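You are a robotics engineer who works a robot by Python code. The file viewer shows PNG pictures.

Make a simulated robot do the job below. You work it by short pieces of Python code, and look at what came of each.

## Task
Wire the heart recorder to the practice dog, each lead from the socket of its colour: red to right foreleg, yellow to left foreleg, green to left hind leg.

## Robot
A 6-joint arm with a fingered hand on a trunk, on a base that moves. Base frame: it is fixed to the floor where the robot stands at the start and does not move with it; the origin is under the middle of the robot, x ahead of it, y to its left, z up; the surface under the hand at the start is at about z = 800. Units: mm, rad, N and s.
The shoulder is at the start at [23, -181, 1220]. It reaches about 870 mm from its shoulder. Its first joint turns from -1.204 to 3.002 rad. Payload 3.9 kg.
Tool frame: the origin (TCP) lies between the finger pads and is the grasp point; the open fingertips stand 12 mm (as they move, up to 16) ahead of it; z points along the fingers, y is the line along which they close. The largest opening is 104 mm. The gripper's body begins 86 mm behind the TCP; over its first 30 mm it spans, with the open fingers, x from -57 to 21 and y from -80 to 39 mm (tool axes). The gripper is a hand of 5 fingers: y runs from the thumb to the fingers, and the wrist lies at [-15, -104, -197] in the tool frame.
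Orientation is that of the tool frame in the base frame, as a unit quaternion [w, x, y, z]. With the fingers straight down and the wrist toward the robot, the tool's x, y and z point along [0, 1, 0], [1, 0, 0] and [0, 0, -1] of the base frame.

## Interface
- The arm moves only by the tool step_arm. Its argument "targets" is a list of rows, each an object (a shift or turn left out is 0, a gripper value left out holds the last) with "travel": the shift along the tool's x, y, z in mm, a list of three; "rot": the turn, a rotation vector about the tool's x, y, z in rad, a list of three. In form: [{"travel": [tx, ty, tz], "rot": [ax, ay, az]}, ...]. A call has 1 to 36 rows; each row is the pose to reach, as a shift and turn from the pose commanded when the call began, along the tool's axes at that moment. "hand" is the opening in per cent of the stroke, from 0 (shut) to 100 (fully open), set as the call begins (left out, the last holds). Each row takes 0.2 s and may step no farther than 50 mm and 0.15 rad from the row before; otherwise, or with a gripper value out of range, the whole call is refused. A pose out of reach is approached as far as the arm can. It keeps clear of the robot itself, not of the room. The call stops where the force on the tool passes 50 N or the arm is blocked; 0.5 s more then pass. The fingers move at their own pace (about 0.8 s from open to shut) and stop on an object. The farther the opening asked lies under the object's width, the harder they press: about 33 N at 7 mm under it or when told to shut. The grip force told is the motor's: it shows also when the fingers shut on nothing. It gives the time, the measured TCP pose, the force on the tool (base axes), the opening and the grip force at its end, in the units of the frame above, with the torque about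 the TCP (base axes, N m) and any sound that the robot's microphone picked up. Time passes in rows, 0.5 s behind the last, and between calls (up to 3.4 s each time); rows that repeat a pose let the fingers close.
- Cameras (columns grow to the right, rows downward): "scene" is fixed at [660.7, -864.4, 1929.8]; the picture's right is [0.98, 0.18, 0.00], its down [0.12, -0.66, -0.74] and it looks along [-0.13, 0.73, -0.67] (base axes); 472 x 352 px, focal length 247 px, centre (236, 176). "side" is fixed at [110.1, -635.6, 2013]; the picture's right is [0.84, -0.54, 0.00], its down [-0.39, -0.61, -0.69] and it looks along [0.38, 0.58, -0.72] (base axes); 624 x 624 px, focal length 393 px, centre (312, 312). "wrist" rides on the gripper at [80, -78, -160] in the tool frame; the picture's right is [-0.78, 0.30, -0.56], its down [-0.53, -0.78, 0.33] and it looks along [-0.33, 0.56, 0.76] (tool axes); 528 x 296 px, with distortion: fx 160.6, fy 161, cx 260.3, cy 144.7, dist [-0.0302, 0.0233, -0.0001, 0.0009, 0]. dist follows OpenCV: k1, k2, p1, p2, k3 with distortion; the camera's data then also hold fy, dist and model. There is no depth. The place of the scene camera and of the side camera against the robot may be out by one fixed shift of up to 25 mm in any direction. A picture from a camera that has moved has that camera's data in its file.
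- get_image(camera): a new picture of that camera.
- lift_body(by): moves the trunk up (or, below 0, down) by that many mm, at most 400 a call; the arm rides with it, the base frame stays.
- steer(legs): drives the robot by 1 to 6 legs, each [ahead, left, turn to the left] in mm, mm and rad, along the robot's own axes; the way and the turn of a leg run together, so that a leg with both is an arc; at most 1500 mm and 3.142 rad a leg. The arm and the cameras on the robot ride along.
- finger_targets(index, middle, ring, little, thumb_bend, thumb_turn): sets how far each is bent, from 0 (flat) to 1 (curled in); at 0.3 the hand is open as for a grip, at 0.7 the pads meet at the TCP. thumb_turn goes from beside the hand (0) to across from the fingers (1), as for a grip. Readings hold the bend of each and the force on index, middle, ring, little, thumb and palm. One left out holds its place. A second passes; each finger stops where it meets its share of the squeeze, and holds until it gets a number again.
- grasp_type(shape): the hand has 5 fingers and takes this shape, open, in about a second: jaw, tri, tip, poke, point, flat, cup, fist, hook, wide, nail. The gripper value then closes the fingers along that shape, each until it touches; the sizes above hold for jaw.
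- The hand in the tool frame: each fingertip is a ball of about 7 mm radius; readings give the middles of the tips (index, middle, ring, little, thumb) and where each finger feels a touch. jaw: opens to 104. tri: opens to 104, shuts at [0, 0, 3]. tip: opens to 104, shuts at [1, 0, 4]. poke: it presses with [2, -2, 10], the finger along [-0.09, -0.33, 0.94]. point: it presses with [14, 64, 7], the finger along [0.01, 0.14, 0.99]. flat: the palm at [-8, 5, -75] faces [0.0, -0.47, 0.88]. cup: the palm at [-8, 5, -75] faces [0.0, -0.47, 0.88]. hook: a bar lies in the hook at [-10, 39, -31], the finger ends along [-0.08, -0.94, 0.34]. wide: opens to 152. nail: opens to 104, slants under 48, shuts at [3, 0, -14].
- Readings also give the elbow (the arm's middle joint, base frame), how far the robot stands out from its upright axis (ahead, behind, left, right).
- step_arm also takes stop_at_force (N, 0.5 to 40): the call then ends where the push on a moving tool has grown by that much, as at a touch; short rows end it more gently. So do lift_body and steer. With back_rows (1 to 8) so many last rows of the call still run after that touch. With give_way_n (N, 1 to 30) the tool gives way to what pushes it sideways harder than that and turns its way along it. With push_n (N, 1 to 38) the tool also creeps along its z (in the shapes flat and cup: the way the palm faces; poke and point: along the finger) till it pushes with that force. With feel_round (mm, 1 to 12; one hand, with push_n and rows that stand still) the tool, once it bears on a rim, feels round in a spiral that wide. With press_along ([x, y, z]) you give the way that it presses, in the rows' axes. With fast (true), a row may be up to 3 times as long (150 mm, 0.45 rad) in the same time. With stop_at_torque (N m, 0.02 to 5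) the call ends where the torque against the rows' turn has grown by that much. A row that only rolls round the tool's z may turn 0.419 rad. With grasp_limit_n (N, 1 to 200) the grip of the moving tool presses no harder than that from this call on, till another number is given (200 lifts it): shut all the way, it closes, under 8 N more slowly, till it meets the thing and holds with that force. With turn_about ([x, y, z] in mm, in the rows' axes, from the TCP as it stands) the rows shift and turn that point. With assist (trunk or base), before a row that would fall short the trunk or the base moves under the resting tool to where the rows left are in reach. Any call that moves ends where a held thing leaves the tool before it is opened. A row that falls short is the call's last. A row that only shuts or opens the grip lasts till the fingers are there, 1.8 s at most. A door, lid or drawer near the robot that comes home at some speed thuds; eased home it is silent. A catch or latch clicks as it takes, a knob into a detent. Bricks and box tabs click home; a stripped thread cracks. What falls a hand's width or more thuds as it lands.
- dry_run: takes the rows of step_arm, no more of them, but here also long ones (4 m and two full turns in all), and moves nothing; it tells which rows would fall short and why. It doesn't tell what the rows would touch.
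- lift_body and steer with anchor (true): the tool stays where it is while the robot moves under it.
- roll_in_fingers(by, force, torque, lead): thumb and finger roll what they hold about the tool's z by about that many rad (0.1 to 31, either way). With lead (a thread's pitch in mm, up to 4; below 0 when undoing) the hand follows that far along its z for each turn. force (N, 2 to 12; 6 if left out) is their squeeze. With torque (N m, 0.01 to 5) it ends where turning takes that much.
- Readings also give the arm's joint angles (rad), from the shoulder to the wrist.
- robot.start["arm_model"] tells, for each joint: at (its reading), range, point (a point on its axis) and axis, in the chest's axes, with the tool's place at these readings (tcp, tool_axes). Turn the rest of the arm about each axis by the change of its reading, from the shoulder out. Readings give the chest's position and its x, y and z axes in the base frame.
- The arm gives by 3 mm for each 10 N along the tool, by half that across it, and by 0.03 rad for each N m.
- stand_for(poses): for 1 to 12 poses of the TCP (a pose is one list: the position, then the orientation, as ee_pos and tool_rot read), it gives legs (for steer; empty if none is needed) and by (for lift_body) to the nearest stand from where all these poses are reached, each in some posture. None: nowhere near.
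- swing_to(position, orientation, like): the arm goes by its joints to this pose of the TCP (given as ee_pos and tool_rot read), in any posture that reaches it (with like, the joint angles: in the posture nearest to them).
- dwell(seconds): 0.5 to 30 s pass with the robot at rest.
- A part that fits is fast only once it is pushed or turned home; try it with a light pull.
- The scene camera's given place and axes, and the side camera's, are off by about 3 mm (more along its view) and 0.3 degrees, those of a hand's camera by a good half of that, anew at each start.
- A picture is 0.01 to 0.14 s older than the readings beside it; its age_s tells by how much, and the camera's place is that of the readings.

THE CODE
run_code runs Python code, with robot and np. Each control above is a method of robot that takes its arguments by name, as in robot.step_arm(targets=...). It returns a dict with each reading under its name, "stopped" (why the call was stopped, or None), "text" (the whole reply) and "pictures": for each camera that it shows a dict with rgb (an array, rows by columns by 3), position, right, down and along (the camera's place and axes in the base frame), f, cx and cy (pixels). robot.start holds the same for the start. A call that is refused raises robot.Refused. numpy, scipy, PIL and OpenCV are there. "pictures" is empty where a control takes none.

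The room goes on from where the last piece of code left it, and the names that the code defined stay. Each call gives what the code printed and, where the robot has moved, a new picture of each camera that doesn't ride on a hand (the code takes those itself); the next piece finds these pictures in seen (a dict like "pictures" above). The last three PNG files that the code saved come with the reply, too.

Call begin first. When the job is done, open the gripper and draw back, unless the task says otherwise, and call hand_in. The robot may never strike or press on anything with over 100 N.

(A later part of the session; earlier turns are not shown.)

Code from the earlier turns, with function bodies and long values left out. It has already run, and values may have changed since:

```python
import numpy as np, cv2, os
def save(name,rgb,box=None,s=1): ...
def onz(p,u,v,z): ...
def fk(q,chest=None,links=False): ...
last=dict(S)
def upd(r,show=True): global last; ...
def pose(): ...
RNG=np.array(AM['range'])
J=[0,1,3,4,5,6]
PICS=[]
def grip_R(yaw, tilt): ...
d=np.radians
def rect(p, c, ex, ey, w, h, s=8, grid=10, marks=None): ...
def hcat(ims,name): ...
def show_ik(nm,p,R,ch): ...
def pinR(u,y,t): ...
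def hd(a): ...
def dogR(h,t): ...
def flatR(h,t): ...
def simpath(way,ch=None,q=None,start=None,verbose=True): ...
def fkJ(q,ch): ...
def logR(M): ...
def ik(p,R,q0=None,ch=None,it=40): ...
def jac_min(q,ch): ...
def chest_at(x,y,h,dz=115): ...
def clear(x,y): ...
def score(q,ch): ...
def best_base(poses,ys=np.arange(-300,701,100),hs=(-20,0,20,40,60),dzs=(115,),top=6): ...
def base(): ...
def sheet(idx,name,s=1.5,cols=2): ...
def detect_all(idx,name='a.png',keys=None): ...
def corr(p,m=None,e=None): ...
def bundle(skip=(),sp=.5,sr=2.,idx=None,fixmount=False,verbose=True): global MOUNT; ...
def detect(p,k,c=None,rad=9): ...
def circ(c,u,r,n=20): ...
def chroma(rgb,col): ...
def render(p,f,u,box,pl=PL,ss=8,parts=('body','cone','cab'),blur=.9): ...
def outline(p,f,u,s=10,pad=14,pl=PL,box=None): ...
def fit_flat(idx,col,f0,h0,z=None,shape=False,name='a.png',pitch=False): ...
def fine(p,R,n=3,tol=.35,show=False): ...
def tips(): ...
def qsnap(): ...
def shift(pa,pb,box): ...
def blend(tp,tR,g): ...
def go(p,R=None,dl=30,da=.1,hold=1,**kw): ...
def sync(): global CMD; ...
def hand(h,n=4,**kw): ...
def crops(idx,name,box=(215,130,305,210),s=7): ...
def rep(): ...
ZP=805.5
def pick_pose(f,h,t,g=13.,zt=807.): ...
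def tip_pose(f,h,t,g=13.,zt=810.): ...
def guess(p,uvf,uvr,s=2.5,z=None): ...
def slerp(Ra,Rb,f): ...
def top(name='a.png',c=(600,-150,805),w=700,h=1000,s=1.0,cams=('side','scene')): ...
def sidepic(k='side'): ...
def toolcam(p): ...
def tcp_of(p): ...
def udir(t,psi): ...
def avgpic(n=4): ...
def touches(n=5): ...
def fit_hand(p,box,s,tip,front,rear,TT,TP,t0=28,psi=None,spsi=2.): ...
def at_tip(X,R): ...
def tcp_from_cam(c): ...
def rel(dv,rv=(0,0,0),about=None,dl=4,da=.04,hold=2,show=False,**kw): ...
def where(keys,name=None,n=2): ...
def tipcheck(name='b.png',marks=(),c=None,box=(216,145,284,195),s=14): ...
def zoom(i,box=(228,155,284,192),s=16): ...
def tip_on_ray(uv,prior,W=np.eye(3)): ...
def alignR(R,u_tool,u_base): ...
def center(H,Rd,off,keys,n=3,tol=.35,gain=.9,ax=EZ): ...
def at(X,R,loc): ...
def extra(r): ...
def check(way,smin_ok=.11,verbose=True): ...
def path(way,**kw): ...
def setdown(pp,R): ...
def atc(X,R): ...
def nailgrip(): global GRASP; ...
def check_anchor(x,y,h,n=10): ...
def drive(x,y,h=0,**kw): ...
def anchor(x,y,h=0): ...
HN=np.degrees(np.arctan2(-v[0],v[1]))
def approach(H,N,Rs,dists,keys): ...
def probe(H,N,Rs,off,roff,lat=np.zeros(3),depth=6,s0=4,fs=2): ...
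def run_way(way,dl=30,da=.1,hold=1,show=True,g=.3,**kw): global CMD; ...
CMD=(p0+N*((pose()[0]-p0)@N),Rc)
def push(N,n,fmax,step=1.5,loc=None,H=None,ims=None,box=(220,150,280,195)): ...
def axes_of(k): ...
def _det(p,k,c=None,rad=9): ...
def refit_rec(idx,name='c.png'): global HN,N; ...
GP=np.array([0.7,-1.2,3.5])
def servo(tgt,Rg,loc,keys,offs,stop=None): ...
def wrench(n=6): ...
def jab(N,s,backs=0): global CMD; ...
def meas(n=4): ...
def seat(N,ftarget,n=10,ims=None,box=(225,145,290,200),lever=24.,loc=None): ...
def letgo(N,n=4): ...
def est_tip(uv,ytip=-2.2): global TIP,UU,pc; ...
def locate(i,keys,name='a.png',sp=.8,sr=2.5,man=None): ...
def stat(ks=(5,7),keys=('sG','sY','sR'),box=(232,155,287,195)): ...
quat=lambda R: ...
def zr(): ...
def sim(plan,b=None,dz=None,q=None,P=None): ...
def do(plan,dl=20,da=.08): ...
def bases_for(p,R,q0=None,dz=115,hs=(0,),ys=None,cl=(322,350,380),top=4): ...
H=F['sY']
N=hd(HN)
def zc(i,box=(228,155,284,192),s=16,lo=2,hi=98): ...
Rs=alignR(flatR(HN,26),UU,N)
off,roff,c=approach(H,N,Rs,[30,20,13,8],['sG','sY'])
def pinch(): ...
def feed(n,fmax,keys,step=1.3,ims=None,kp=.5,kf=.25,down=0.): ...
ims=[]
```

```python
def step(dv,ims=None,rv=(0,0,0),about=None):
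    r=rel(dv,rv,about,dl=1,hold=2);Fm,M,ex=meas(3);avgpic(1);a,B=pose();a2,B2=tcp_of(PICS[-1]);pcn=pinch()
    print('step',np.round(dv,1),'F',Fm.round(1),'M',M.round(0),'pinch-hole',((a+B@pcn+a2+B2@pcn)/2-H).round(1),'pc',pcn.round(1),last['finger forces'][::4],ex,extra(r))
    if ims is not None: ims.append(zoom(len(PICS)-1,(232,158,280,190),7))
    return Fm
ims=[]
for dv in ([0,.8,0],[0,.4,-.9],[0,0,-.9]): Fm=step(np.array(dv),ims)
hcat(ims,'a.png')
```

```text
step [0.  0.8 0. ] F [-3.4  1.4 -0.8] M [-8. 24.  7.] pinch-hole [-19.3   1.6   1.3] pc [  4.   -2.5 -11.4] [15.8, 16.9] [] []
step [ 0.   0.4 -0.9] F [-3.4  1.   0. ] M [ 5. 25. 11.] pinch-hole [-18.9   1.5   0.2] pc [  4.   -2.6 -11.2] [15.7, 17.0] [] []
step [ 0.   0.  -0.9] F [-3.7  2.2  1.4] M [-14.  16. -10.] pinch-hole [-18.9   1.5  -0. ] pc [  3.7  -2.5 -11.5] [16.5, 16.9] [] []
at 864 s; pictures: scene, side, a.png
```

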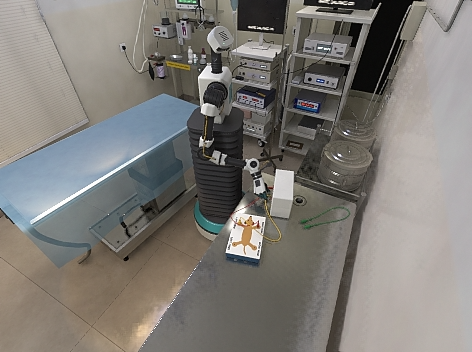

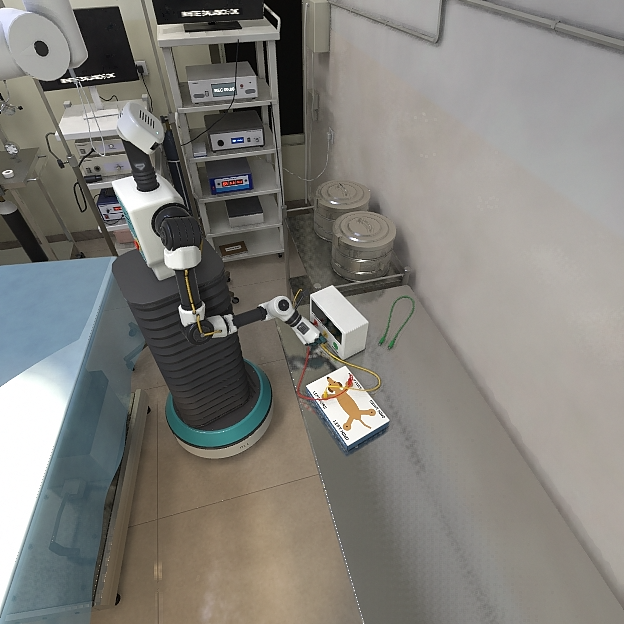

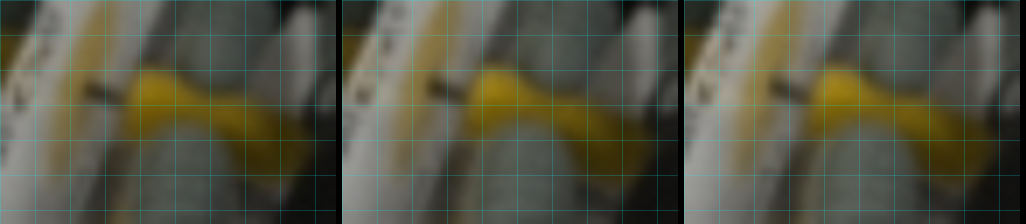

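```python
ims=[]
for k in range(6):
    fa=-Fm@N;fl=Fm+N*fa
    Fm=step(np.clip(fl*.4,-.9,.9)+N*(1.0 if np.linalg.norm(fl)<1.6 else .3),ims)
    if -Fm@N>6.3:break
hcat(ims[-4:],'b.png');c=stat((5,7),keys=('sG',),box=(230,155,285,195))
```

```text
step [0.3 0.8 0.6] F [-3.2  0.1  0.3] M [-20.  16.   6.] pinch-hole [-18.5   2.    0.2] pc [  3.9  -3.  -11.3] [17.0, 16.3] [] []
step [ 1.  -0.   0.1] F [-4.8 -0.4  0.9] M [ 6. 43. -7.] pinch-hole [-18.    1.9  -0.1] pc [  4.   -2.6 -11.4] [17.8, 16.3] [] []
step [ 1.  -0.2  0.3] F [-5.3  0.6  0.5] M [-14.  20.  -3.] pinch-hole [-17.8   1.9   0.3] pc [  3.2  -2.4 -11.3] [17.4, 17.2] [] []
step [1.  0.2 0.2] F [-7.6 -0.9  1.8] M [10. 55.  7.] pinch-hole [-17.4   2.    1. ] pc [  3.6  -2.2 -11.6] [19.3, 17.5] [] []
pose corr [-0.4  0.3  0.  -0.6 -0.8 -0.1] res {'sG': [-0.2, 0.1]}
pinch-hole [-16.11   2.28  -0.13] tip-hole [8.66 2.19 1.26] F [-7.36 -1.37  1.76] M [25. 52. 43.] []
at 882 s; pictures: scene, side, b.png, a.png
```

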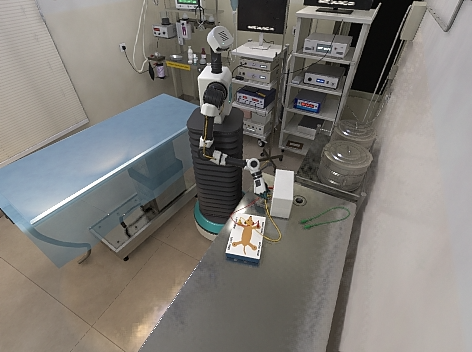

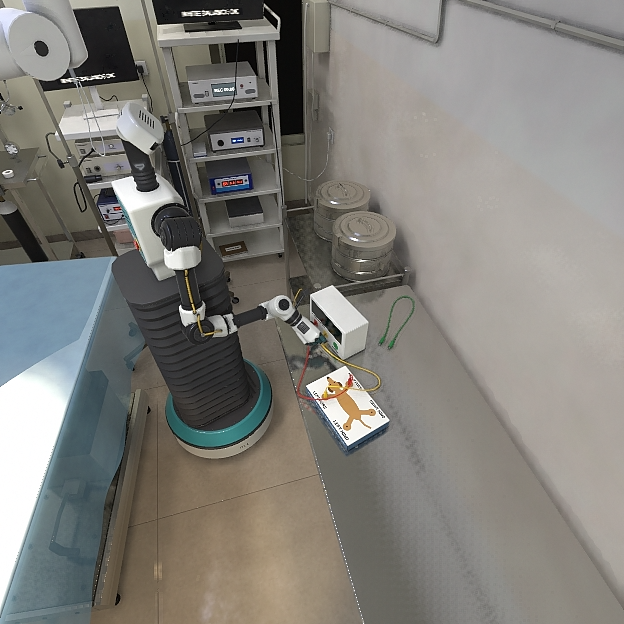

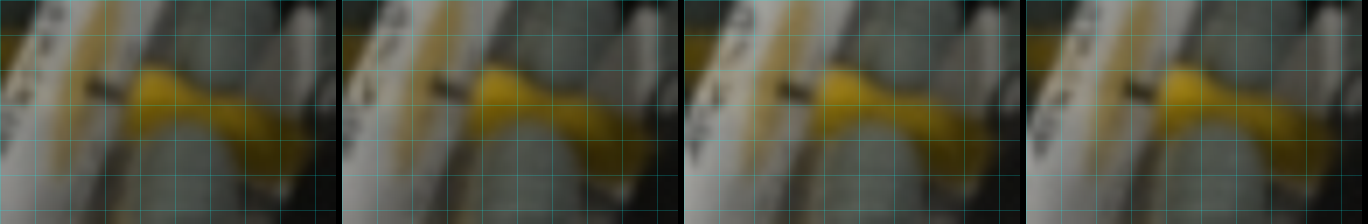

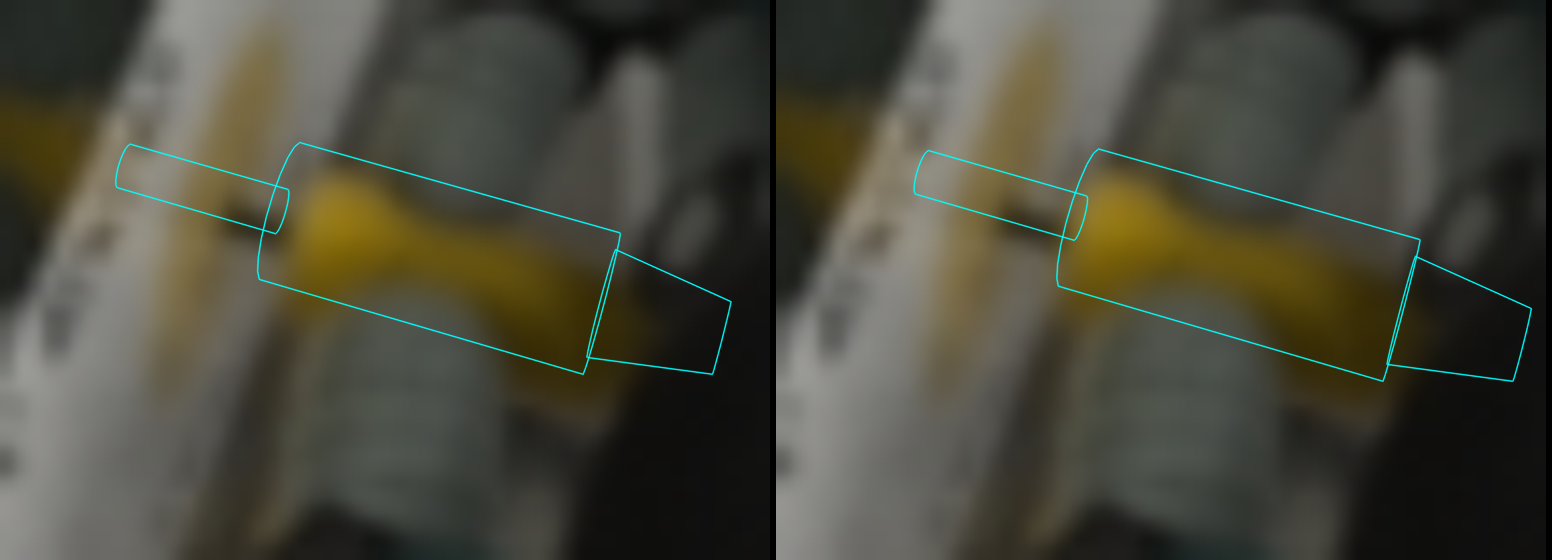

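```python
Fm=step(np.array([-1.8,-.3,.5]))
hand(24,6,grasp_limit_n=6);sync();print(meas(2))
avgpic(3);ims=[zoom(len(PICS)-1,(225,150,290,200),9)]
p,R=CMD
path([(p+np.array([-8,0,18]),R),(p+np.array([-30,0,48]),R)],dl=6,show=False,hold=2)
avgpic(4);i1=len(PICS)-1
r=upd(robot.grasp_type(shape='tip'));hand(30,6,grasp_limit_n=6);sync()
Rg=flatR(HN,40);tgt=H-N*(5.5+17)
path([(at(tgt+np.array([-18,0,30]),Rg,GP),Rg)],dl=8,da=.06,show=False,hold=2)
avgpic(4);i2=len(PICS)-1
save('w.png',PICS[-1]['rgb'],None,2.5)
c=locate(i2,['sG','RF'],'b.png');ims.append(outline(c,H-N*5.5,N,9,pad=16));hcat(ims,'a.png')
```

```text
step [-1.8 -0.3  0.5] F [-3.6 -0.9 -0.9] M [ 9. 20. 23.] pinch-hole [-17.4   1.    1.1] pc [  3.5  -2.2 -11.6] [18.7, 17.5] [] []
stop: None | pos [687.7, 190.8, 832.8] F [-0.7, -0.1, 0.3] T [0.02, 0.04, 0.0] open 25.1 grip 0.1 ff [0.1, 0.8, 0.1, 0.0, 0.1, 0.0] []
(array([-1.01 ,  0.09 ,  0.725]), array([-4.734, 31.264, -7.269]), [])
[680. 191. 851.] q [-0.28  0.24  1.76 -0.57 -1.08  2.1 ] smin 0.37 err 0.000 q2min 0.23 elbow [ 252.  333. 1020.]
[658. 191. 881.] q [-0.36  0.29  1.91 -0.53 -1.16  2.09] smin 0.39 err 0.000 q2min 0.26 elbow [ 228.  319. 1029.]
stop: None | pos [659.0, 190.1, 879.4] F [0.9, -0.2, -1.1] T [0.0, -0.03, 0.0] open 92.2 grip 0.0 ff [0.0, 0.0, 0.0, 0.1, 0.1, 0.1] []
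stop: None | pos [659.0, 190.1, 879.4] F [0.2, 0.3, 0.4] T [0.01, 0.01, 0.03] open 30.1 grip 0.0 ff [0.1, 0.1, 0.0, 0.1, 0.0, 0.1] []
[658. 191. 874.] q [-0.4   0.29  1.87 -0.6  -1.03  2.23] smin 0.36 err 0.000 q2min 0.29 elbow [ 215.  318. 1034.]
pose corr [-0.5  0.1  0.5 -3.3 -1.4  3.4] res {'sG': [-0.6, -1.3], 'RF': [0.3, 2.3]}
at 896 s; pictures: scene, side, w.png, b.png, a.png
```

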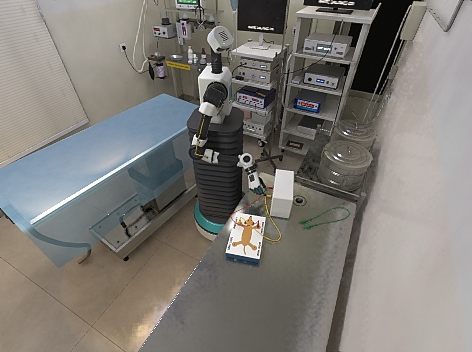

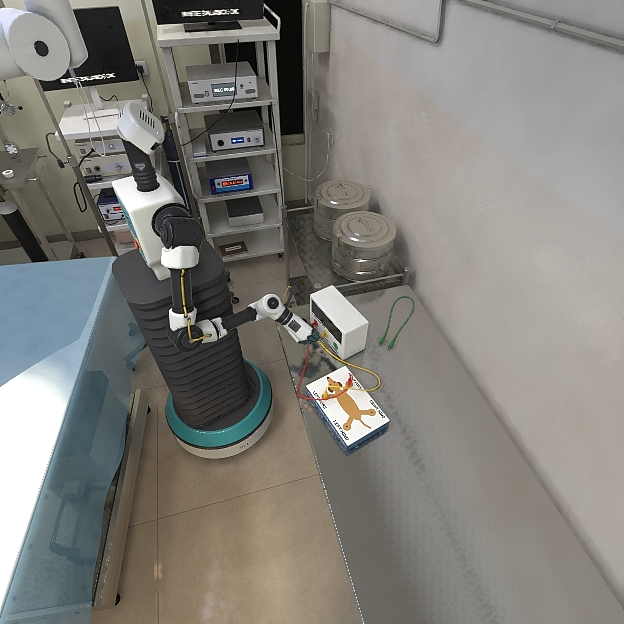

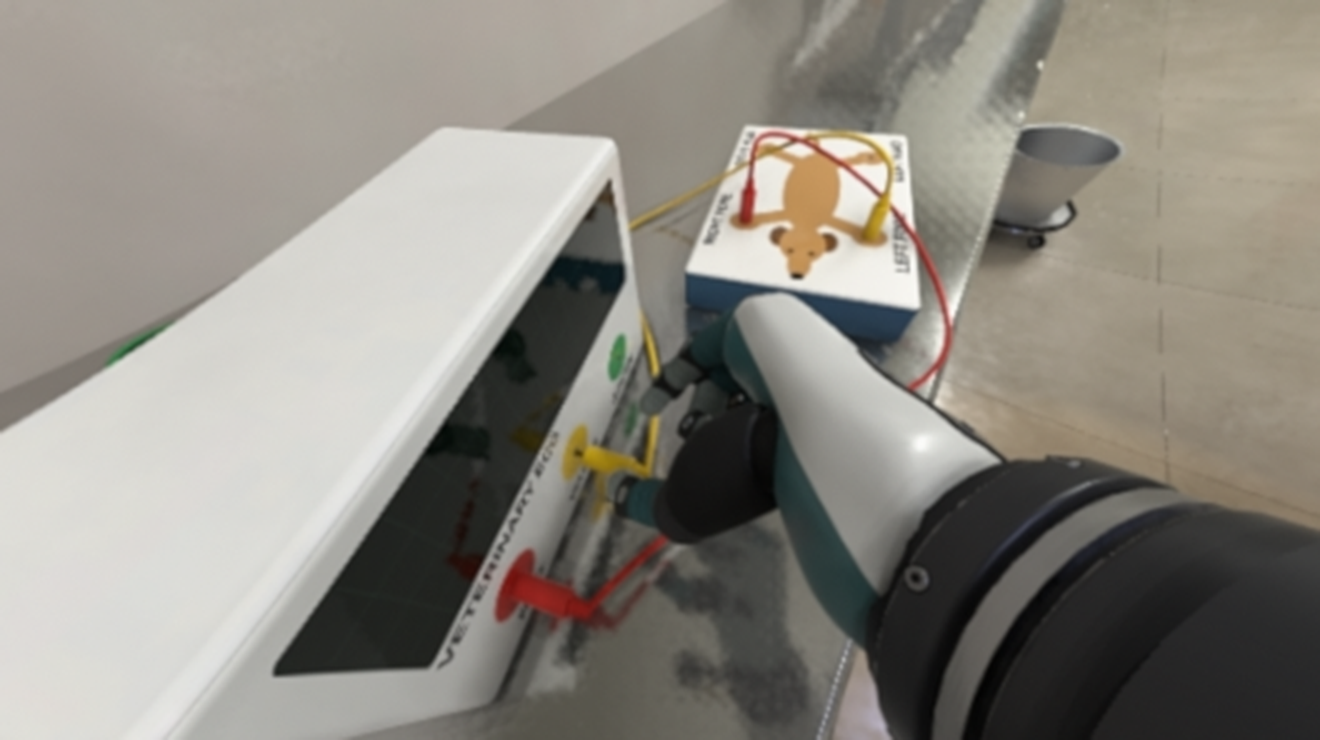

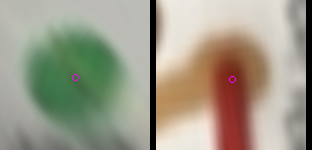

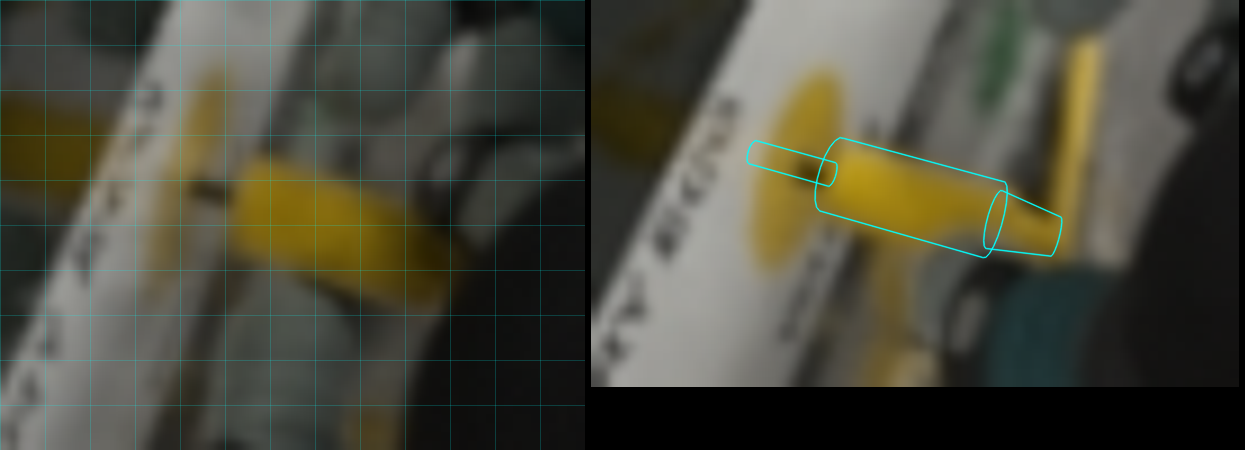

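```python
tgt=H-N*(5.5+16.5)+np.array([0,1.0,0])
c=servo(tgt,Rg,GP,['sG'],[(-8,0,18),(-3,0,8),(0,0,0.5),(0,0,0.5)],stop=3)
ims=[outline(c,H-N*5.5,N,10,box=(225,150,285,205))];print(meas(2))
hand(0,10,grasp_limit_n=5);print(meas(3));rep()
avgpic(2);ims.append(zoom(len(PICS)-1,(225,150,285,205),10));hcat(ims,'a.png')
```

```text
pose corr [-0.5  0.1 -0.  -0.1 -1.3 -0.1] res {'sG': [-0.3, 0.0]}
  err [-0.37  0.71 -0.73]
pose corr [-0.3  0.6  0.  -1.4 -0.8 -0.1] res {'sG': [-0.2, 0.3]}
  err [ 0.51 -0.17  0.5 ]
pose corr [-0.3  0.1  0.  -0.3 -0.6 -0.1] res {'sG': [-0.1, 0.1]}
  err [ 0.48 -0.1  -0.16]
pose corr [-0.2  0.  -0.  -0.  -0.5 -0. ] res {'sG': [-0.1, 0.0]}
  err [ 0.63 -0.22  0.13]
(array([ 0.35 , -0.175, -0.065]), array([-4.61 , 28.968, 19.877]), [])
stop: None | pos [676.2, 191.8, 844.1] F [0.5, 0.7, 0.2] T [0.03, -0.02, 0.0] open 9.3 grip 4.7 ff [4.6, 0.0, 0.1, 0.0, 4.8, 0.1] []
(array([0.133, 0.45 , 0.113]), array([-7.62 , 10.15 , -2.708]), [])
   z 844.1 Fz [0.44, 0.48, -0.03] ff [4.7, 0.1, 0.0, 0.0, 5.1, 0.0] tips [[1.2, 10.9, 3.7], [-0.4, -12.0, 2.6]] tipz [842.  841.9] touch [([0.6, 5.9, 4.3], 841.2), ([0.5, -5.5, 3.3], 841.9)]
at 907 s; pictures: scene, side, a.png
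```

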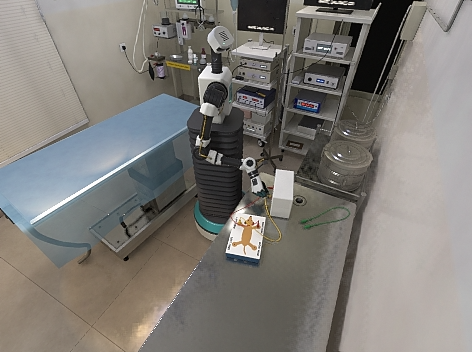

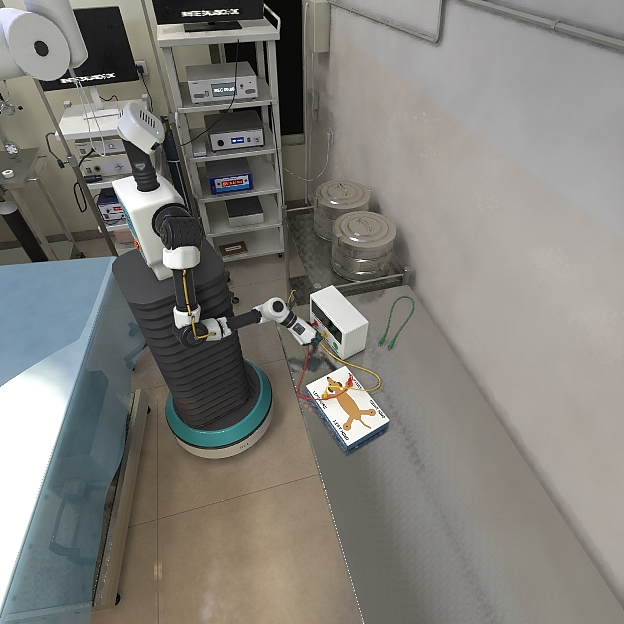

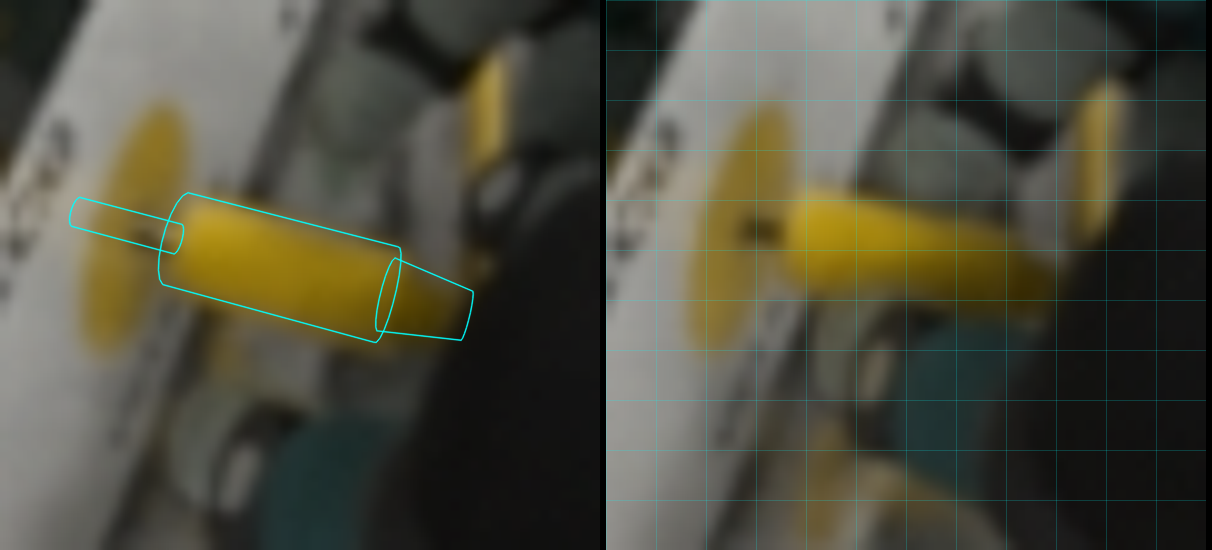

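```python
for g in (10,15): hand(0,5,grasp_limit_n=g)
print(meas(2));rep()
ims=[];ok=seat(N,12,10,ims,box=(230,155,280,195),loc=GP);print(ok);hcat(ims[-4:],'a.png');rep()
```

```text
stop: None | pos [676.2, 191.9, 844.1] F [-0.7, -0.1, -0.4] T [0.02, -0.02, 0.02] open 8.5 grip 9.9 ff [9.2, 0.1, 0.1, 0.1, 9.8, 0.0] []
stop: None | pos [675.8, 191.1, 844.1] F [-2.7, -0.1, 0.8] T [0.0, 0.04, -0.06] open 7.3 grip 14.6 ff [13.3, 0.0, 0.0, 0.1, 13.2, 0.1] []
(array([-2.55 ,  0.035,  0.13 ]), array([ -0.105,  -2.334, -20.078]), [])
   z 846.2 Fz [-1.93, 0.61, 0.0] ff [13.7, 0.0, 0.0, 0.0, 14.9, 0.0] tips [[2.0, 10.0, 4.2], [1.4, -11.3, 3.0]] tipz [844.3 844.8] touch [([0.9, 5.3, 3.1], 844.4), ([1.2, -6.0, 2.6], 845.0)]
push 0.3 side [ 0.   1.8 -0.1] M [-21. -23.  10.] step [ 1.5  0.2 -0.3] pos [-20.6   1.1   1.3] [[0.5, 10.1, 3.8], [0.5, -10.9, 3.1]] [12.8, 15.0] []
push 2.2 side [ 0.  2. -0.] M [ -7.   5. -29.] step [1.5 0.7 0.1] pos [-20.3   1.5   0.9] [[0.3, 9.9, 4.0], [0.5, -10.9, 3.1]] [13.5, 14.5] []
push 3.7 side [ 0.   0.6 -0.1] M [ -9. -33. -10.] step [ 1.5  0.2 -0.4] pos [-20.6   0.2   0.3] [[0.3, 9.9, 4.0], [0.5, -10.9, 3.1]] [14.0, 14.5] []
push 5.7 side [0.  0.1 0.9] M [  5.  22. -14.] step [1.5 0.2 0.4] pos [-19.5   1.7   1.7] [[0.8, 11.3, 4.4], [0.5, -10.9, 3.1]] [14.5, 14.3] []
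push 6.0 side [-0.  -0.5  0.1] M [-5. -6. 24.] step [ 1.5 -0.4 -0.1] pos [-19.3   1.7   0.7] [[1.1, 9.7, 3.5], [0.5, -10.9, 3.1]] [13.9, 15.4] []
push 9.1 side [0.  1.2 1. ] M [ -7.   7. -44.] step [1.5 0.7 0.2] pos [-18.7   2.5   2.2] [[1.3, 11.4, 4.2], [0.5, -10.9, 3.1]] [14.7, 15.0] []
push 9.6 side [-0.  -0.4  0. ] M [ 25. -15.  23.] step [ 1.2 -0.4 -0.2] pos [-18.7   2.4   0.6] [[1.3, 10.3, 3.8], [0.5, -10.9, 3.1]] [14.3, 15.4] []
push 11.4 side [0.  0.9 1.1] M [-2.  8. -8.] step [0.3 0.2 0.3] pos [-16.2   1.4   1.3] [[1.3, 10.3, 3.8], [0.5, -10.9, 3.1]] [13.9, 15.2] []
push 8.3 side [0.  0.8 0.2] M [-13.  -4. -22.] step [ 1.5  0.4 -0. ] pos [-14.2   2.7   0.9] [[0.6, 11.5, 4.2], [0.9, -11.0, 2.7]] [14.7, 14.4] ['heard: snap']
True
   z 845.1 Fz [-7.53, -0.17, 0.95] ff [14.7, 0.0, 0.0, 0.1, 14.4, 0.0] tips [[0.6, 11.5, 4.2], [0.9, -11.0, 2.7]] tipz [842.2 843.6] touch [([1.2, 7.6, 3.0], 843.6), ([0.5, -6.1, 3.1], 843.0)]
at 932 s; pictures: scene, side, a.png
```

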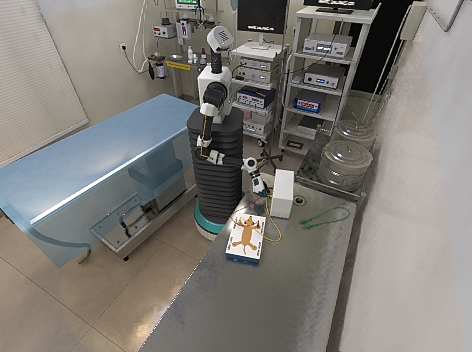

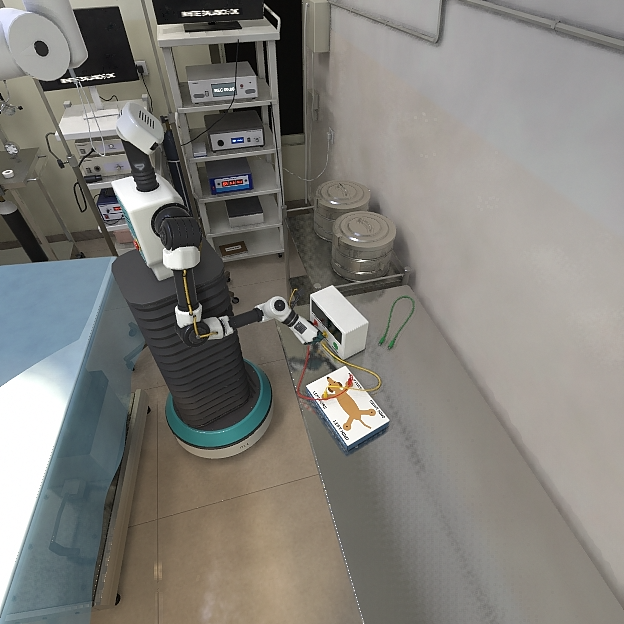

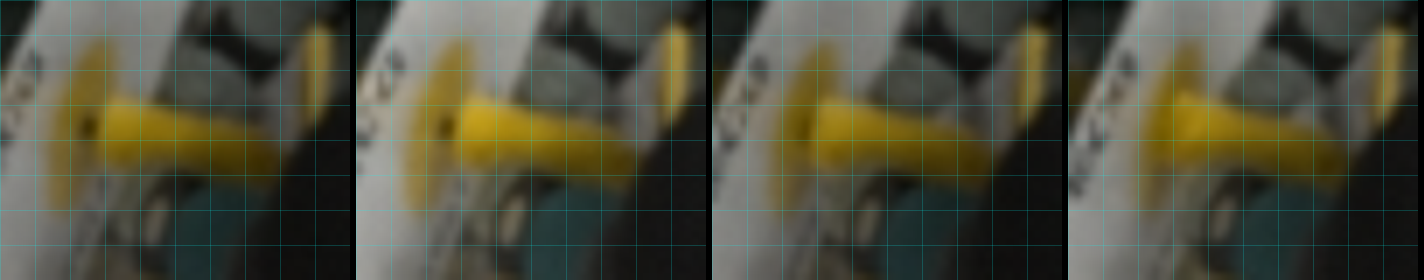

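```python
seat(N,11,3,None,loc=GP);print(meas(2))
letgo(N)
p,R=CMD
path([(p+np.array([-6,0,16]),R),(p+np.array([-30,0,42]),R)],dl=8,show=False,hold=2)
a,B,c=where(['sG'],n=4)
hcat([outline(c,H-N*k+np.array([0,1,0]),N,10,pad=16) for k in (0,3)],'a.png');save('w.png',PICS[-1]['rgb'],None,2.5)
top('b.png',(820,0,805),800,700,1.0)
```

```text
push 7.9 side [-0.  -0.   0.7] M [ 11.   7. -11.] step [1.5 0.1 0.2] pos [-13.8   2.5   1.4] [[0.6, 11.5, 4.2], [-0.2, -11.4, 3.4]] [13.6, 14.7] []
push 10.5 side [0.  0.7 0.7] M [  4. -15. -10.] step [ 0.3  0.2 -0. ] pos [-13.7   2.5   1.4] [[0.6, 11.5, 4.2], [-0.2, -11.4, 3.4]] [13.5, 14.6] []
push 10.5 side [0.  0.8 0.7] M [  4.  16. -28.] step [0.2 0.5 0.3] pos [-14.    2.4   2.3] [[-0.4, 10.8, 3.6], [-0.2, -11.4, 3.4]] [14.4, 14.3] []
(array([-10.615,  -0.3  ,  -0.055]), array([  6.3  , -24.718, -14.762]), [])
stop: None | pos [685.4, 193.4, 844.8] F [0.0, -1.1, -0.6] T [0.01, -0.02, 0.0] open 30.6 grip 0.2 ff [0.0, 0.1, 0.0, 0.0, 0.1, 0.0] []
[679. 193. 861.] q [-0.33  0.25  1.77 -0.62 -0.99  2.21] smin 0.35 err 0.000 q2min 0.24 elbow [ 237.  330. 1024.]
[655. 193. 887.] q [-0.42  0.29  1.92 -0.59 -1.06  2.21] smin 0.36 err 0.000 q2min 0.27 elbow [ 211.  316. 1035.]
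pose corr [-0.1 -0.1 -0.   0.2 -0.2  0. ] res {'sG': [-0.0, -0.0]}
at 949 s; pictures: scene, side, a.png, w.png, b.png
```

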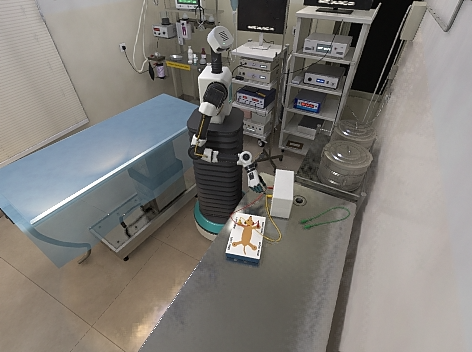

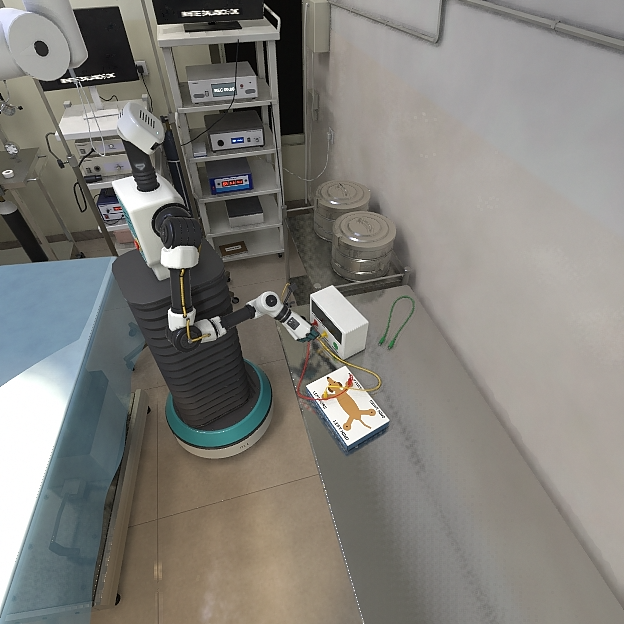

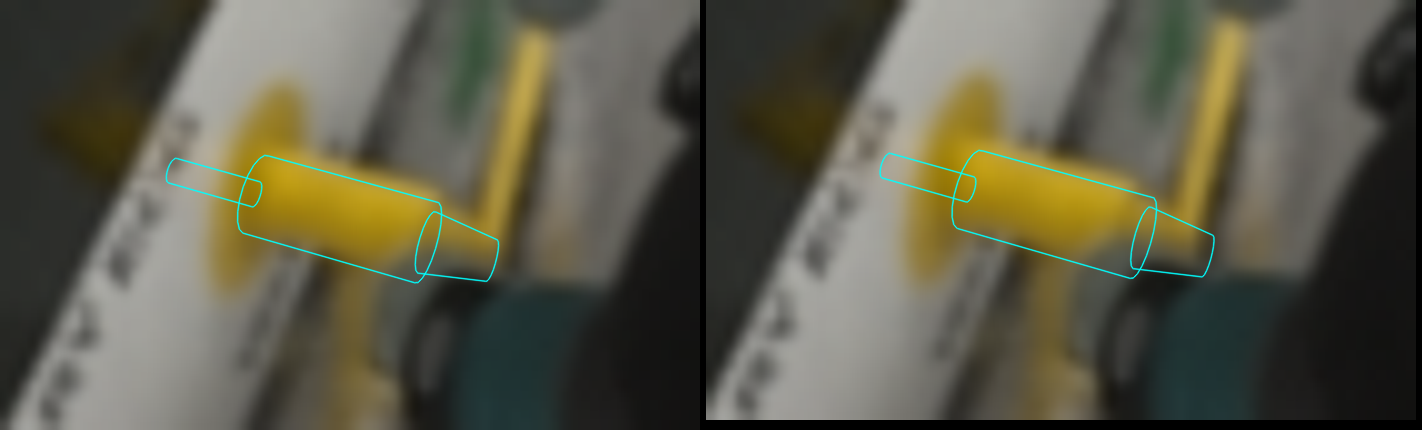

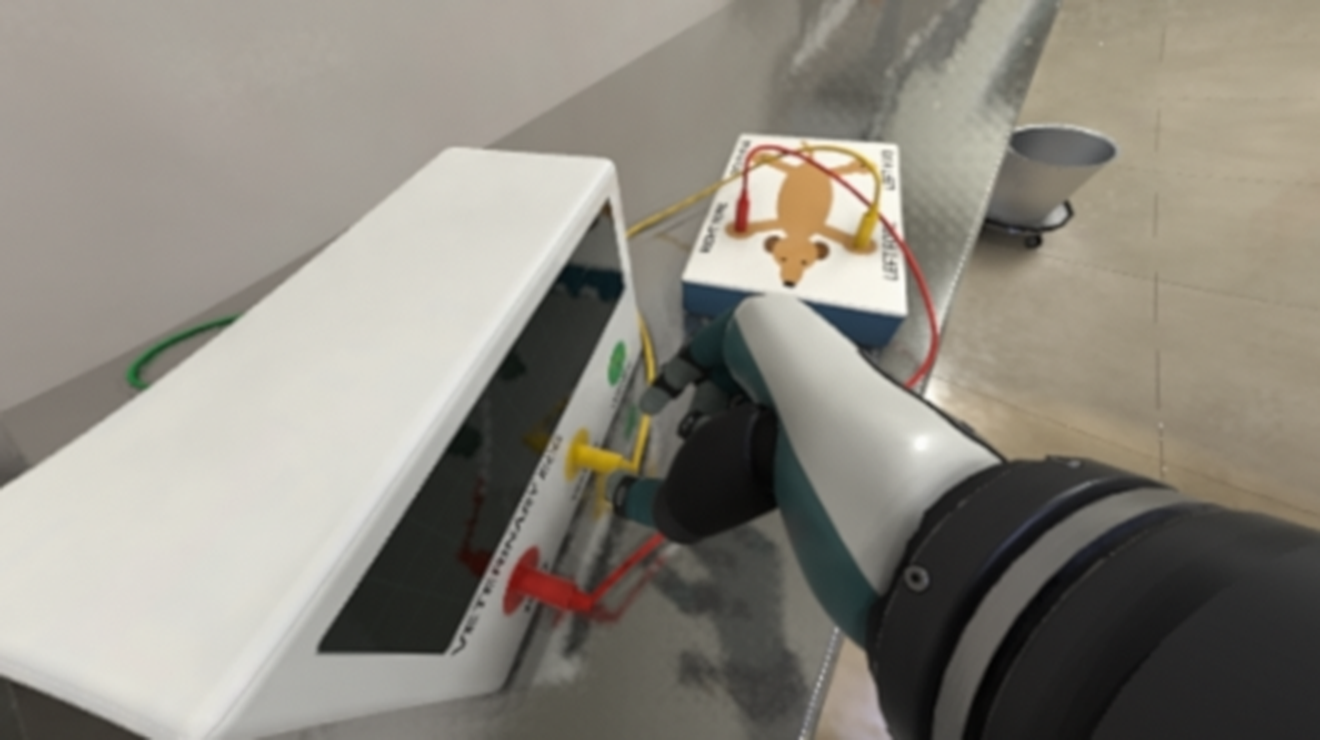

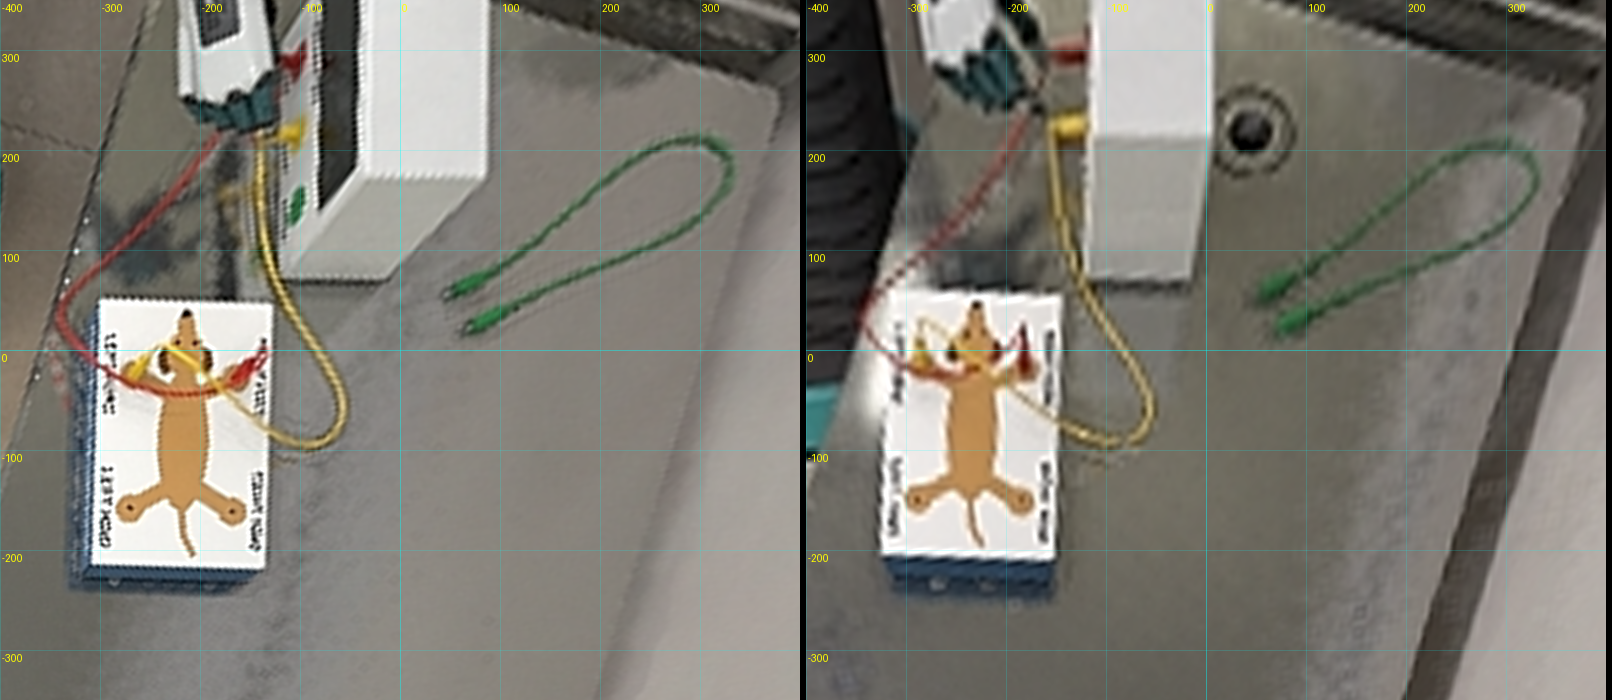

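```python
c=corr(PICS[199])
for uv in [(1020,158),(1100,205),(1140,232),(1265,305),(1180,478)]: print(uv,onz(c,uv[0]/2.5,uv[1]/2.5,800).round())
fB=np.array([890,22,ZP]);hB=201
res=[]
for t in (-10,-20,-30):
    pp,Rp=pick_pose(fB,hB,t,g=13.5)
    for dz in (0,-60):
        for hb in (0,20,35,50):
            for y in range(-250,301,50):
                x=(448.6-322+.304*y)/.953;ch=chest_at(x,y,d(hb),dz)
                q,e=ik(pp,Rp,np.array([.6,.5,0,1.0,0.5,-1.1,-1.5]),ch,30)
                if e<1e-3:
                    P=fk(q,ch,True)[2];res.append((score(q,ch),t,dz,hb,round(x),y,q[J].round(2).tolist(),P[3].round().tolist(),P[5].round().tolist()))
res.sort(key=lambda a:-a[0])
for t in (-10,-20,-30):
    for dz in (0,-60):
        for r_ in [r_ for r_ in res if r_[1]==t and r_[2]==dz][:3]:print(round(r_[0],2),r_[1:])
print(RNG[J])
```

```text
(1020, 158) [  711. -1243.   800.]
(1100, 205) [  531. -1207.   800.]
(1140, 232) [  451. -1172.   800.]
(1265, 305) [  267. -1107.   800.]
(1180, 478) [ 276. -602.  800.]
-0.2 (-10, 0, 50, 197, 200, [0.43, 1.07, 0.63, 1.64, -1.51, -2.0], [630.0, -23.0, 1086.0], [927.0, -75.0, 990.0])
-0.26 (-10, 0, 50, 213, 250, [0.31, 1.14, 0.58, 1.77, -1.52, -2.09], [640.0, 5.0, 1097.0], [927.0, -75.0, 990.0])
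-0.34 (-10, 0, 50, 181, 150, [0.65, 0.97, 0.53, 1.42, -1.52, -1.98], [628.0, -28.0, 1084.0], [927.0, -75.0, 990.0])
0.07 (-10, -60, 50, 181, 150, [0.37, 1.16, 0.92, 1.73, -1.48, -1.74], [615.0, -90.0, 1041.0], [927.0, -75.0, 990.0])
0.06 (-10, -60, 50, 165, 100, [0.61, 1.01, 0.84, 1.48, -1.55, -1.71], [612.0, -89.0, 1025.0], [927.0, -75.0, 990.0])
-0.01 (-10, -60, 50, 197, 200, [0.13, 1.29, 0.93, 1.99, -1.41, -1.84], [621.0, -75.0, 1071.0], [927.0, -75.0, 990.0])
0.15 (-20, 0, 50, 181, 150, [0.2, 1.11, 0.92, 1.82, -1.23, -1.94], [596.0, -102.0, 1080.0], [897.0, -87.0, 985.0])
0.15 (-20, 0, 50, 165, 100, [0.41, 0.99, 0.87, 1.6, -1.29, -1.88], [591.0, -108.0, 1061.0], [897.0, -87.0, 985.0])
0.09 (-20, 0, 50, 197, 200, [0.01, 1.22, 0.91, 2.06, -1.19, -2.05], [605.0, -82.0, 1106.0], [897.0, -87.0, 985.0])
0.32 (-20, -60, 35, 197, 200, [0.61, 0.9, 1.0, 1.45, -1.53, -1.84], [581.0, -72.0, 1000.0], [897.0, -87.0, 985.0])
0.32 (-20, -60, 35, 181, 150, [0.74, 0.78, 0.94, 1.3, -1.55, -1.82], [581.0, -78.0, 994.0], [897.0, -87.0, 985.0])
0.29 (-20, -60, 50, 149, 50, [0.52, 0.99, 1.01, 1.51, -1.35, -1.68], [587.0, -144.0, 1009.0], [897.0, -87.0, 985.0])
0.35 (-30, 0, 50, 149, 50, [0.37, 0.94, 0.99, 1.59, -1.1, -1.89], [566.0, -155.0, 1046.0], [869.0, -97.0, 974.0])
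0.35 (-30, 0, 50, 165, 100, [0.15, 1.08, 1.07, 1.83, -1.02, -1.95], [572.0, -154.0, 1069.0], [869.0, -97.0, 974.0])
0.32 (-30, 0, 35, 197, 200, [0.48, 0.87, 0.95, 1.54, -1.3, -2.07], [560.0, -79.0, 1039.0], [869.0, -97.0, 974.0])
0.57 (-30, -60, 35, 165, 100, [0.67, 0.73, 1.08, 1.31, -1.37, -1.83], [554.0, -122.0, 974.0], [869.0, -97.0, 974.0])
0.56 (-30, -60, 35, 181, 150, [0.53, 0.87, 1.15, 1.47, -1.34, -1.84], [553.0, -122.0, 982.0], [869.0, -97.0, 974.0])
0.48 (-30, -60, 50, 133, 0, [0.5, 0.93, 1.1, 1.45, -1.17, -1.7], [565.0, -183.0, 992.0], [869.0, -97.0, 974.0])
[[-1.152  2.967]
 [-0.401  2.566]
 [ 0.035  2.513]
 [-2.862  2.862]
 [-2.007  2.007]
 [-3.002  3.002]]
at 949 s; pictures: none, as the robot has not moved
```

```python
pl=[('go',(620,188,915),flatR(0,33)),('anchor',262,565,0),('go',(615,180,1000),flatR(5,27)),('ride',225,440,0),('go',(680,70,1040),flatR(40,25)),('ride',170,200,0),
('go',(700,-120,1060),flatR(80,15)),('anchor',165,100,0),('go',(700,-200,1080),flatR(110,0)),('go',(680,-280,1080),flatR(140,-15)),('go',(640,-380,1080),flatR(151,-25)),('ride',165,100,50),('lift',-115),('go',(860,-10,900),flatR(201,-25)),('go',pick_pose(fB,hB,-25)[0],flatR(201,-25))]
sim(pl);print(robot.start['stands out'])
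```

```text
go [620. 188. 915.] base [302. 592.] 0 q [-0.5   0.38  2.11 -0.45 -1.26  2.09] smin 0.31 err 0.000 q2 0.28 clear [341. 350.] elbow [ 192.  287. 1053.]
anchor [620. 188. 915.] base [262. 565.] 0 q [-0.32  0.19  2.03 -0.54 -1.28  1.91] smin 0.31 err 0.000 q2 0.19 clear [371. 324.] elbow [ 198.  319. 1020.]
go [ 615.  180. 1000.] base [262. 565.] 0 q [-0.24  0.38  2.29 -0.31 -1.64  1.73] smin 0.21 err 0.000 q2 0.20 clear [371. 324.] elbow [ 227.  259. 1032.]
ride [ 578.   55. 1000.] base [225. 440.] 0 q [-0.24  0.38  2.29 -0.31 -1.64  1.73] smin 0.21 err 0.000 q2 0.38 clear [368. 342.] elbow [ 190.  134. 1032.]
go [ 680.   70. 1040.] base [225. 440.] 0 q [-0.02  0.66  2.17  0.25 -1.42  1.33] smin 0.19 err 0.000 q2 0.41 clear [368. 342.] elbow [ 260.   54. 1076.]
ride [ 625. -170. 1040.] base [170. 200.] 0 q [-0.02  0.66  2.17  0.25 -1.42  1.33] smin 0.20 err 0.000 q2 0.66 clear [347. 390.] elbow [ 205. -186. 1076.]
go [ 700. -120. 1060.] base [170. 200.] 0 q [ 0.4   0.47  1.87  0.55 -1.55  0.43] smin 0.21 err 0.000 q2 0.47 clear [347. 390.] elbow [ 323. -134. 1078.]
anchor [ 700. -120. 1060.] base [165. 100.] 0 q [ 0.46  0.08  1.91  0.18 -1.68  0.34] smin 0.34 err 0.000 q2 0.08 clear [322. 426.] elbow [ 346. -112. 1054.]
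go [ 700. -200. 1080.] base [165. 100.] 0 q [ 0.54  0.38  1.83  0.6  -1.71 -0.15] smin 0.35 err 0.000 q2 0.12 clear [322. 426.] elbow [ 358. -208. 1090.]
go [ 680. -280. 1080.] base [165. 100.] 0 q [ 0.44  0.74  1.8   1.06 -1.52 -0.7 ] smin 0.28 err 0.000 q2 0.42 clear [322. 426.] elbow [ 306. -307. 1130.]
go [ 640. -380. 1080.] base [165. 100.] 0 q [ 0.11  1.27  1.74  1.61 -1.02 -1.12] smin 0.13 err 0.000 q2 0.79 clear [322. 426.] elbow [ 215. -400. 1245.]
ride [ 838.  155. 1080.] base [165. 100.] 50 q [ 0.11  1.27  1.74  1.61 -1.02 -1.12] smin 0.13 err 0.000 q2 1.27 clear [322. 426.] elbow [ 580. -183. 1245.]
lift [838. 155. 965.] base [165. 100.] 50 q [-0.    1.45  1.77  1.77 -0.84 -1.14] smin 0.07 err 0.000 q2 1.29 clear [322. 426.] elbow [ 589. -191. 1180.]
go [860. -10. 900.] base [165. 100.] 50 q [-0.59  1.78  1.28  2.86 -0.71 -2.15] smin 0.00 err 0.138 q2 1.73 clear [322. 426.] elbow [ 609. -159. 1260.]
go [910.  30. 795.] base [165. 100.] 50 q [ 0.27  1.04  0.99  1.72 -1.15 -1.9 ] smin 0.01 err 0.506 q2 1.04 clear [322. 426.] elbow [ 580. -134. 1064.]
[450.0, 284.0, 284.0, 584.0]
at 949 s; pictures: none, as the robot has not moved
```

```python
pl=[('go',(620,188,915),flatR(0,33)),('anchor',262,565,0),('go',(615,180,1000),flatR(5,27)),('ride',225,440,0),('go',(680,70,1040),flatR(40,25)),('ride',170,200,0),
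('go',(700,-120,1060),flatR(80,15)),('ride',160,100,0),('go',(680,-330,1050),flatR(120,-5)),('go',(600,-480,1020),flatR(151,-25)),('ride',160,100,45),('lift',-115),('go',(880,0,880),flatR(201,-25)),('go',pick_pose(fB,hB,-25)[0],flatR(201,-25))]
sim(pl);
```

```text
go [620. 188. 915.] base [302. 592.] 0 q [-0.5   0.38  2.11 -0.45 -1.26  2.09] smin 0.31 err 0.000 q2 0.28 clear [341. 350.] elbow [ 192.  287. 1053.]
anchor [620. 188. 915.] base [262. 565.] 0 q [-0.32  0.19  2.03 -0.54 -1.28  1.91] smin 0.31 err 0.000 q2 0.19 clear [371. 324.] elbow [ 198.  319. 1020.]
go [ 615.  180. 1000.] base [262. 565.] 0 q [-0.24  0.38  2.29 -0.31 -1.64  1.73] smin 0.21 err 0.000 q2 0.20 clear [371. 324.] elbow [ 227.  259. 1032.]
ride [ 578.   55. 1000.] base [225. 440.] 0 q [-0.24  0.38  2.29 -0.31 -1.64  1.73] smin 0.21 err 0.000 q2 0.38 clear [368. 342.] elbow [ 190.  134. 1032.]
go [ 680.   70. 1040.] base [225. 440.] 0 q [-0.02  0.66  2.17  0.25 -1.42  1.33] smin 0.19 err 0.000 q2 0.41 clear [368. 342.] elbow [ 260.   54. 1076.]
ride [ 625. -170. 1040.] base [170. 200.] 0 q [-0.02  0.66  2.17  0.25 -1.42  1.33] smin 0.20 err 0.000 q2 0.66 clear [347. 390.] elbow [ 205. -186. 1076.]
go [ 700. -120. 1060.] base [170. 200.] 0 q [ 0.4   0.47  1.87  0.55 -1.55  0.43] smin 0.21 err 0.000 q2 0.47 clear [347. 390.] elbow [ 323. -134. 1078.]
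ride [ 690. -220. 1060.] base [160. 100.] 0 q [ 0.4   0.47  1.87  0.55 -1.55  0.43] smin 0.34 err 0.000 q2 0.47 clear [327. 422.] elbow [ 313. -234. 1078.]
go [ 680. -330. 1050.] base [160. 100.] 0 q [ 0.45  0.76  1.62  1.   -1.45 -0.47] smin 0.29 err 0.000 q2 0.51 clear [327. 422.] elbow [ 301. -311. 1135.]
go [ 600. -480. 1020.] base [160. 100.] 0 q [ 0.07  1.27  1.37  1.84 -1.05 -1.56] smin 0.14 err 0.000 q2 0.82 clear [327. 422.] elbow [ 206. -400. 1244.]
ride [ 881.    1. 1020.] base [160. 100.] 45 q [ 0.07  1.27  1.37  1.84 -1.05 -1.56] smin 0.14 err 0.000 q2 1.27 clear [327. 422.] elbow [ 546. -221. 1244.]
lift [881.   1. 905.] base [160. 100.] 45 q [-0.01  1.38  1.4   1.99 -0.95 -1.6 ] smin 0.11 err 0.000 q2 1.28 clear [327. 422.] elbow [ 553. -226. 1156.]
go [880.   0. 880.] base [160. 100.] 45 q [ 0.12  1.24  1.31  1.88 -1.11 -1.71] smin 0.11 err 0.000 q2 1.24 clear [327. 422.] elbow [ 553. -210. 1117.]
go [910.  30. 795.] base [160. 100.] 45 q [ 0.53  0.87  0.86  1.47 -1.28 -1.94] smin 0.14 err 0.000 q2 0.87 clear [327. 422.] elbow [ 573. -105. 1048.]
at 949 s; pictures: none, as the robot has not moved
```

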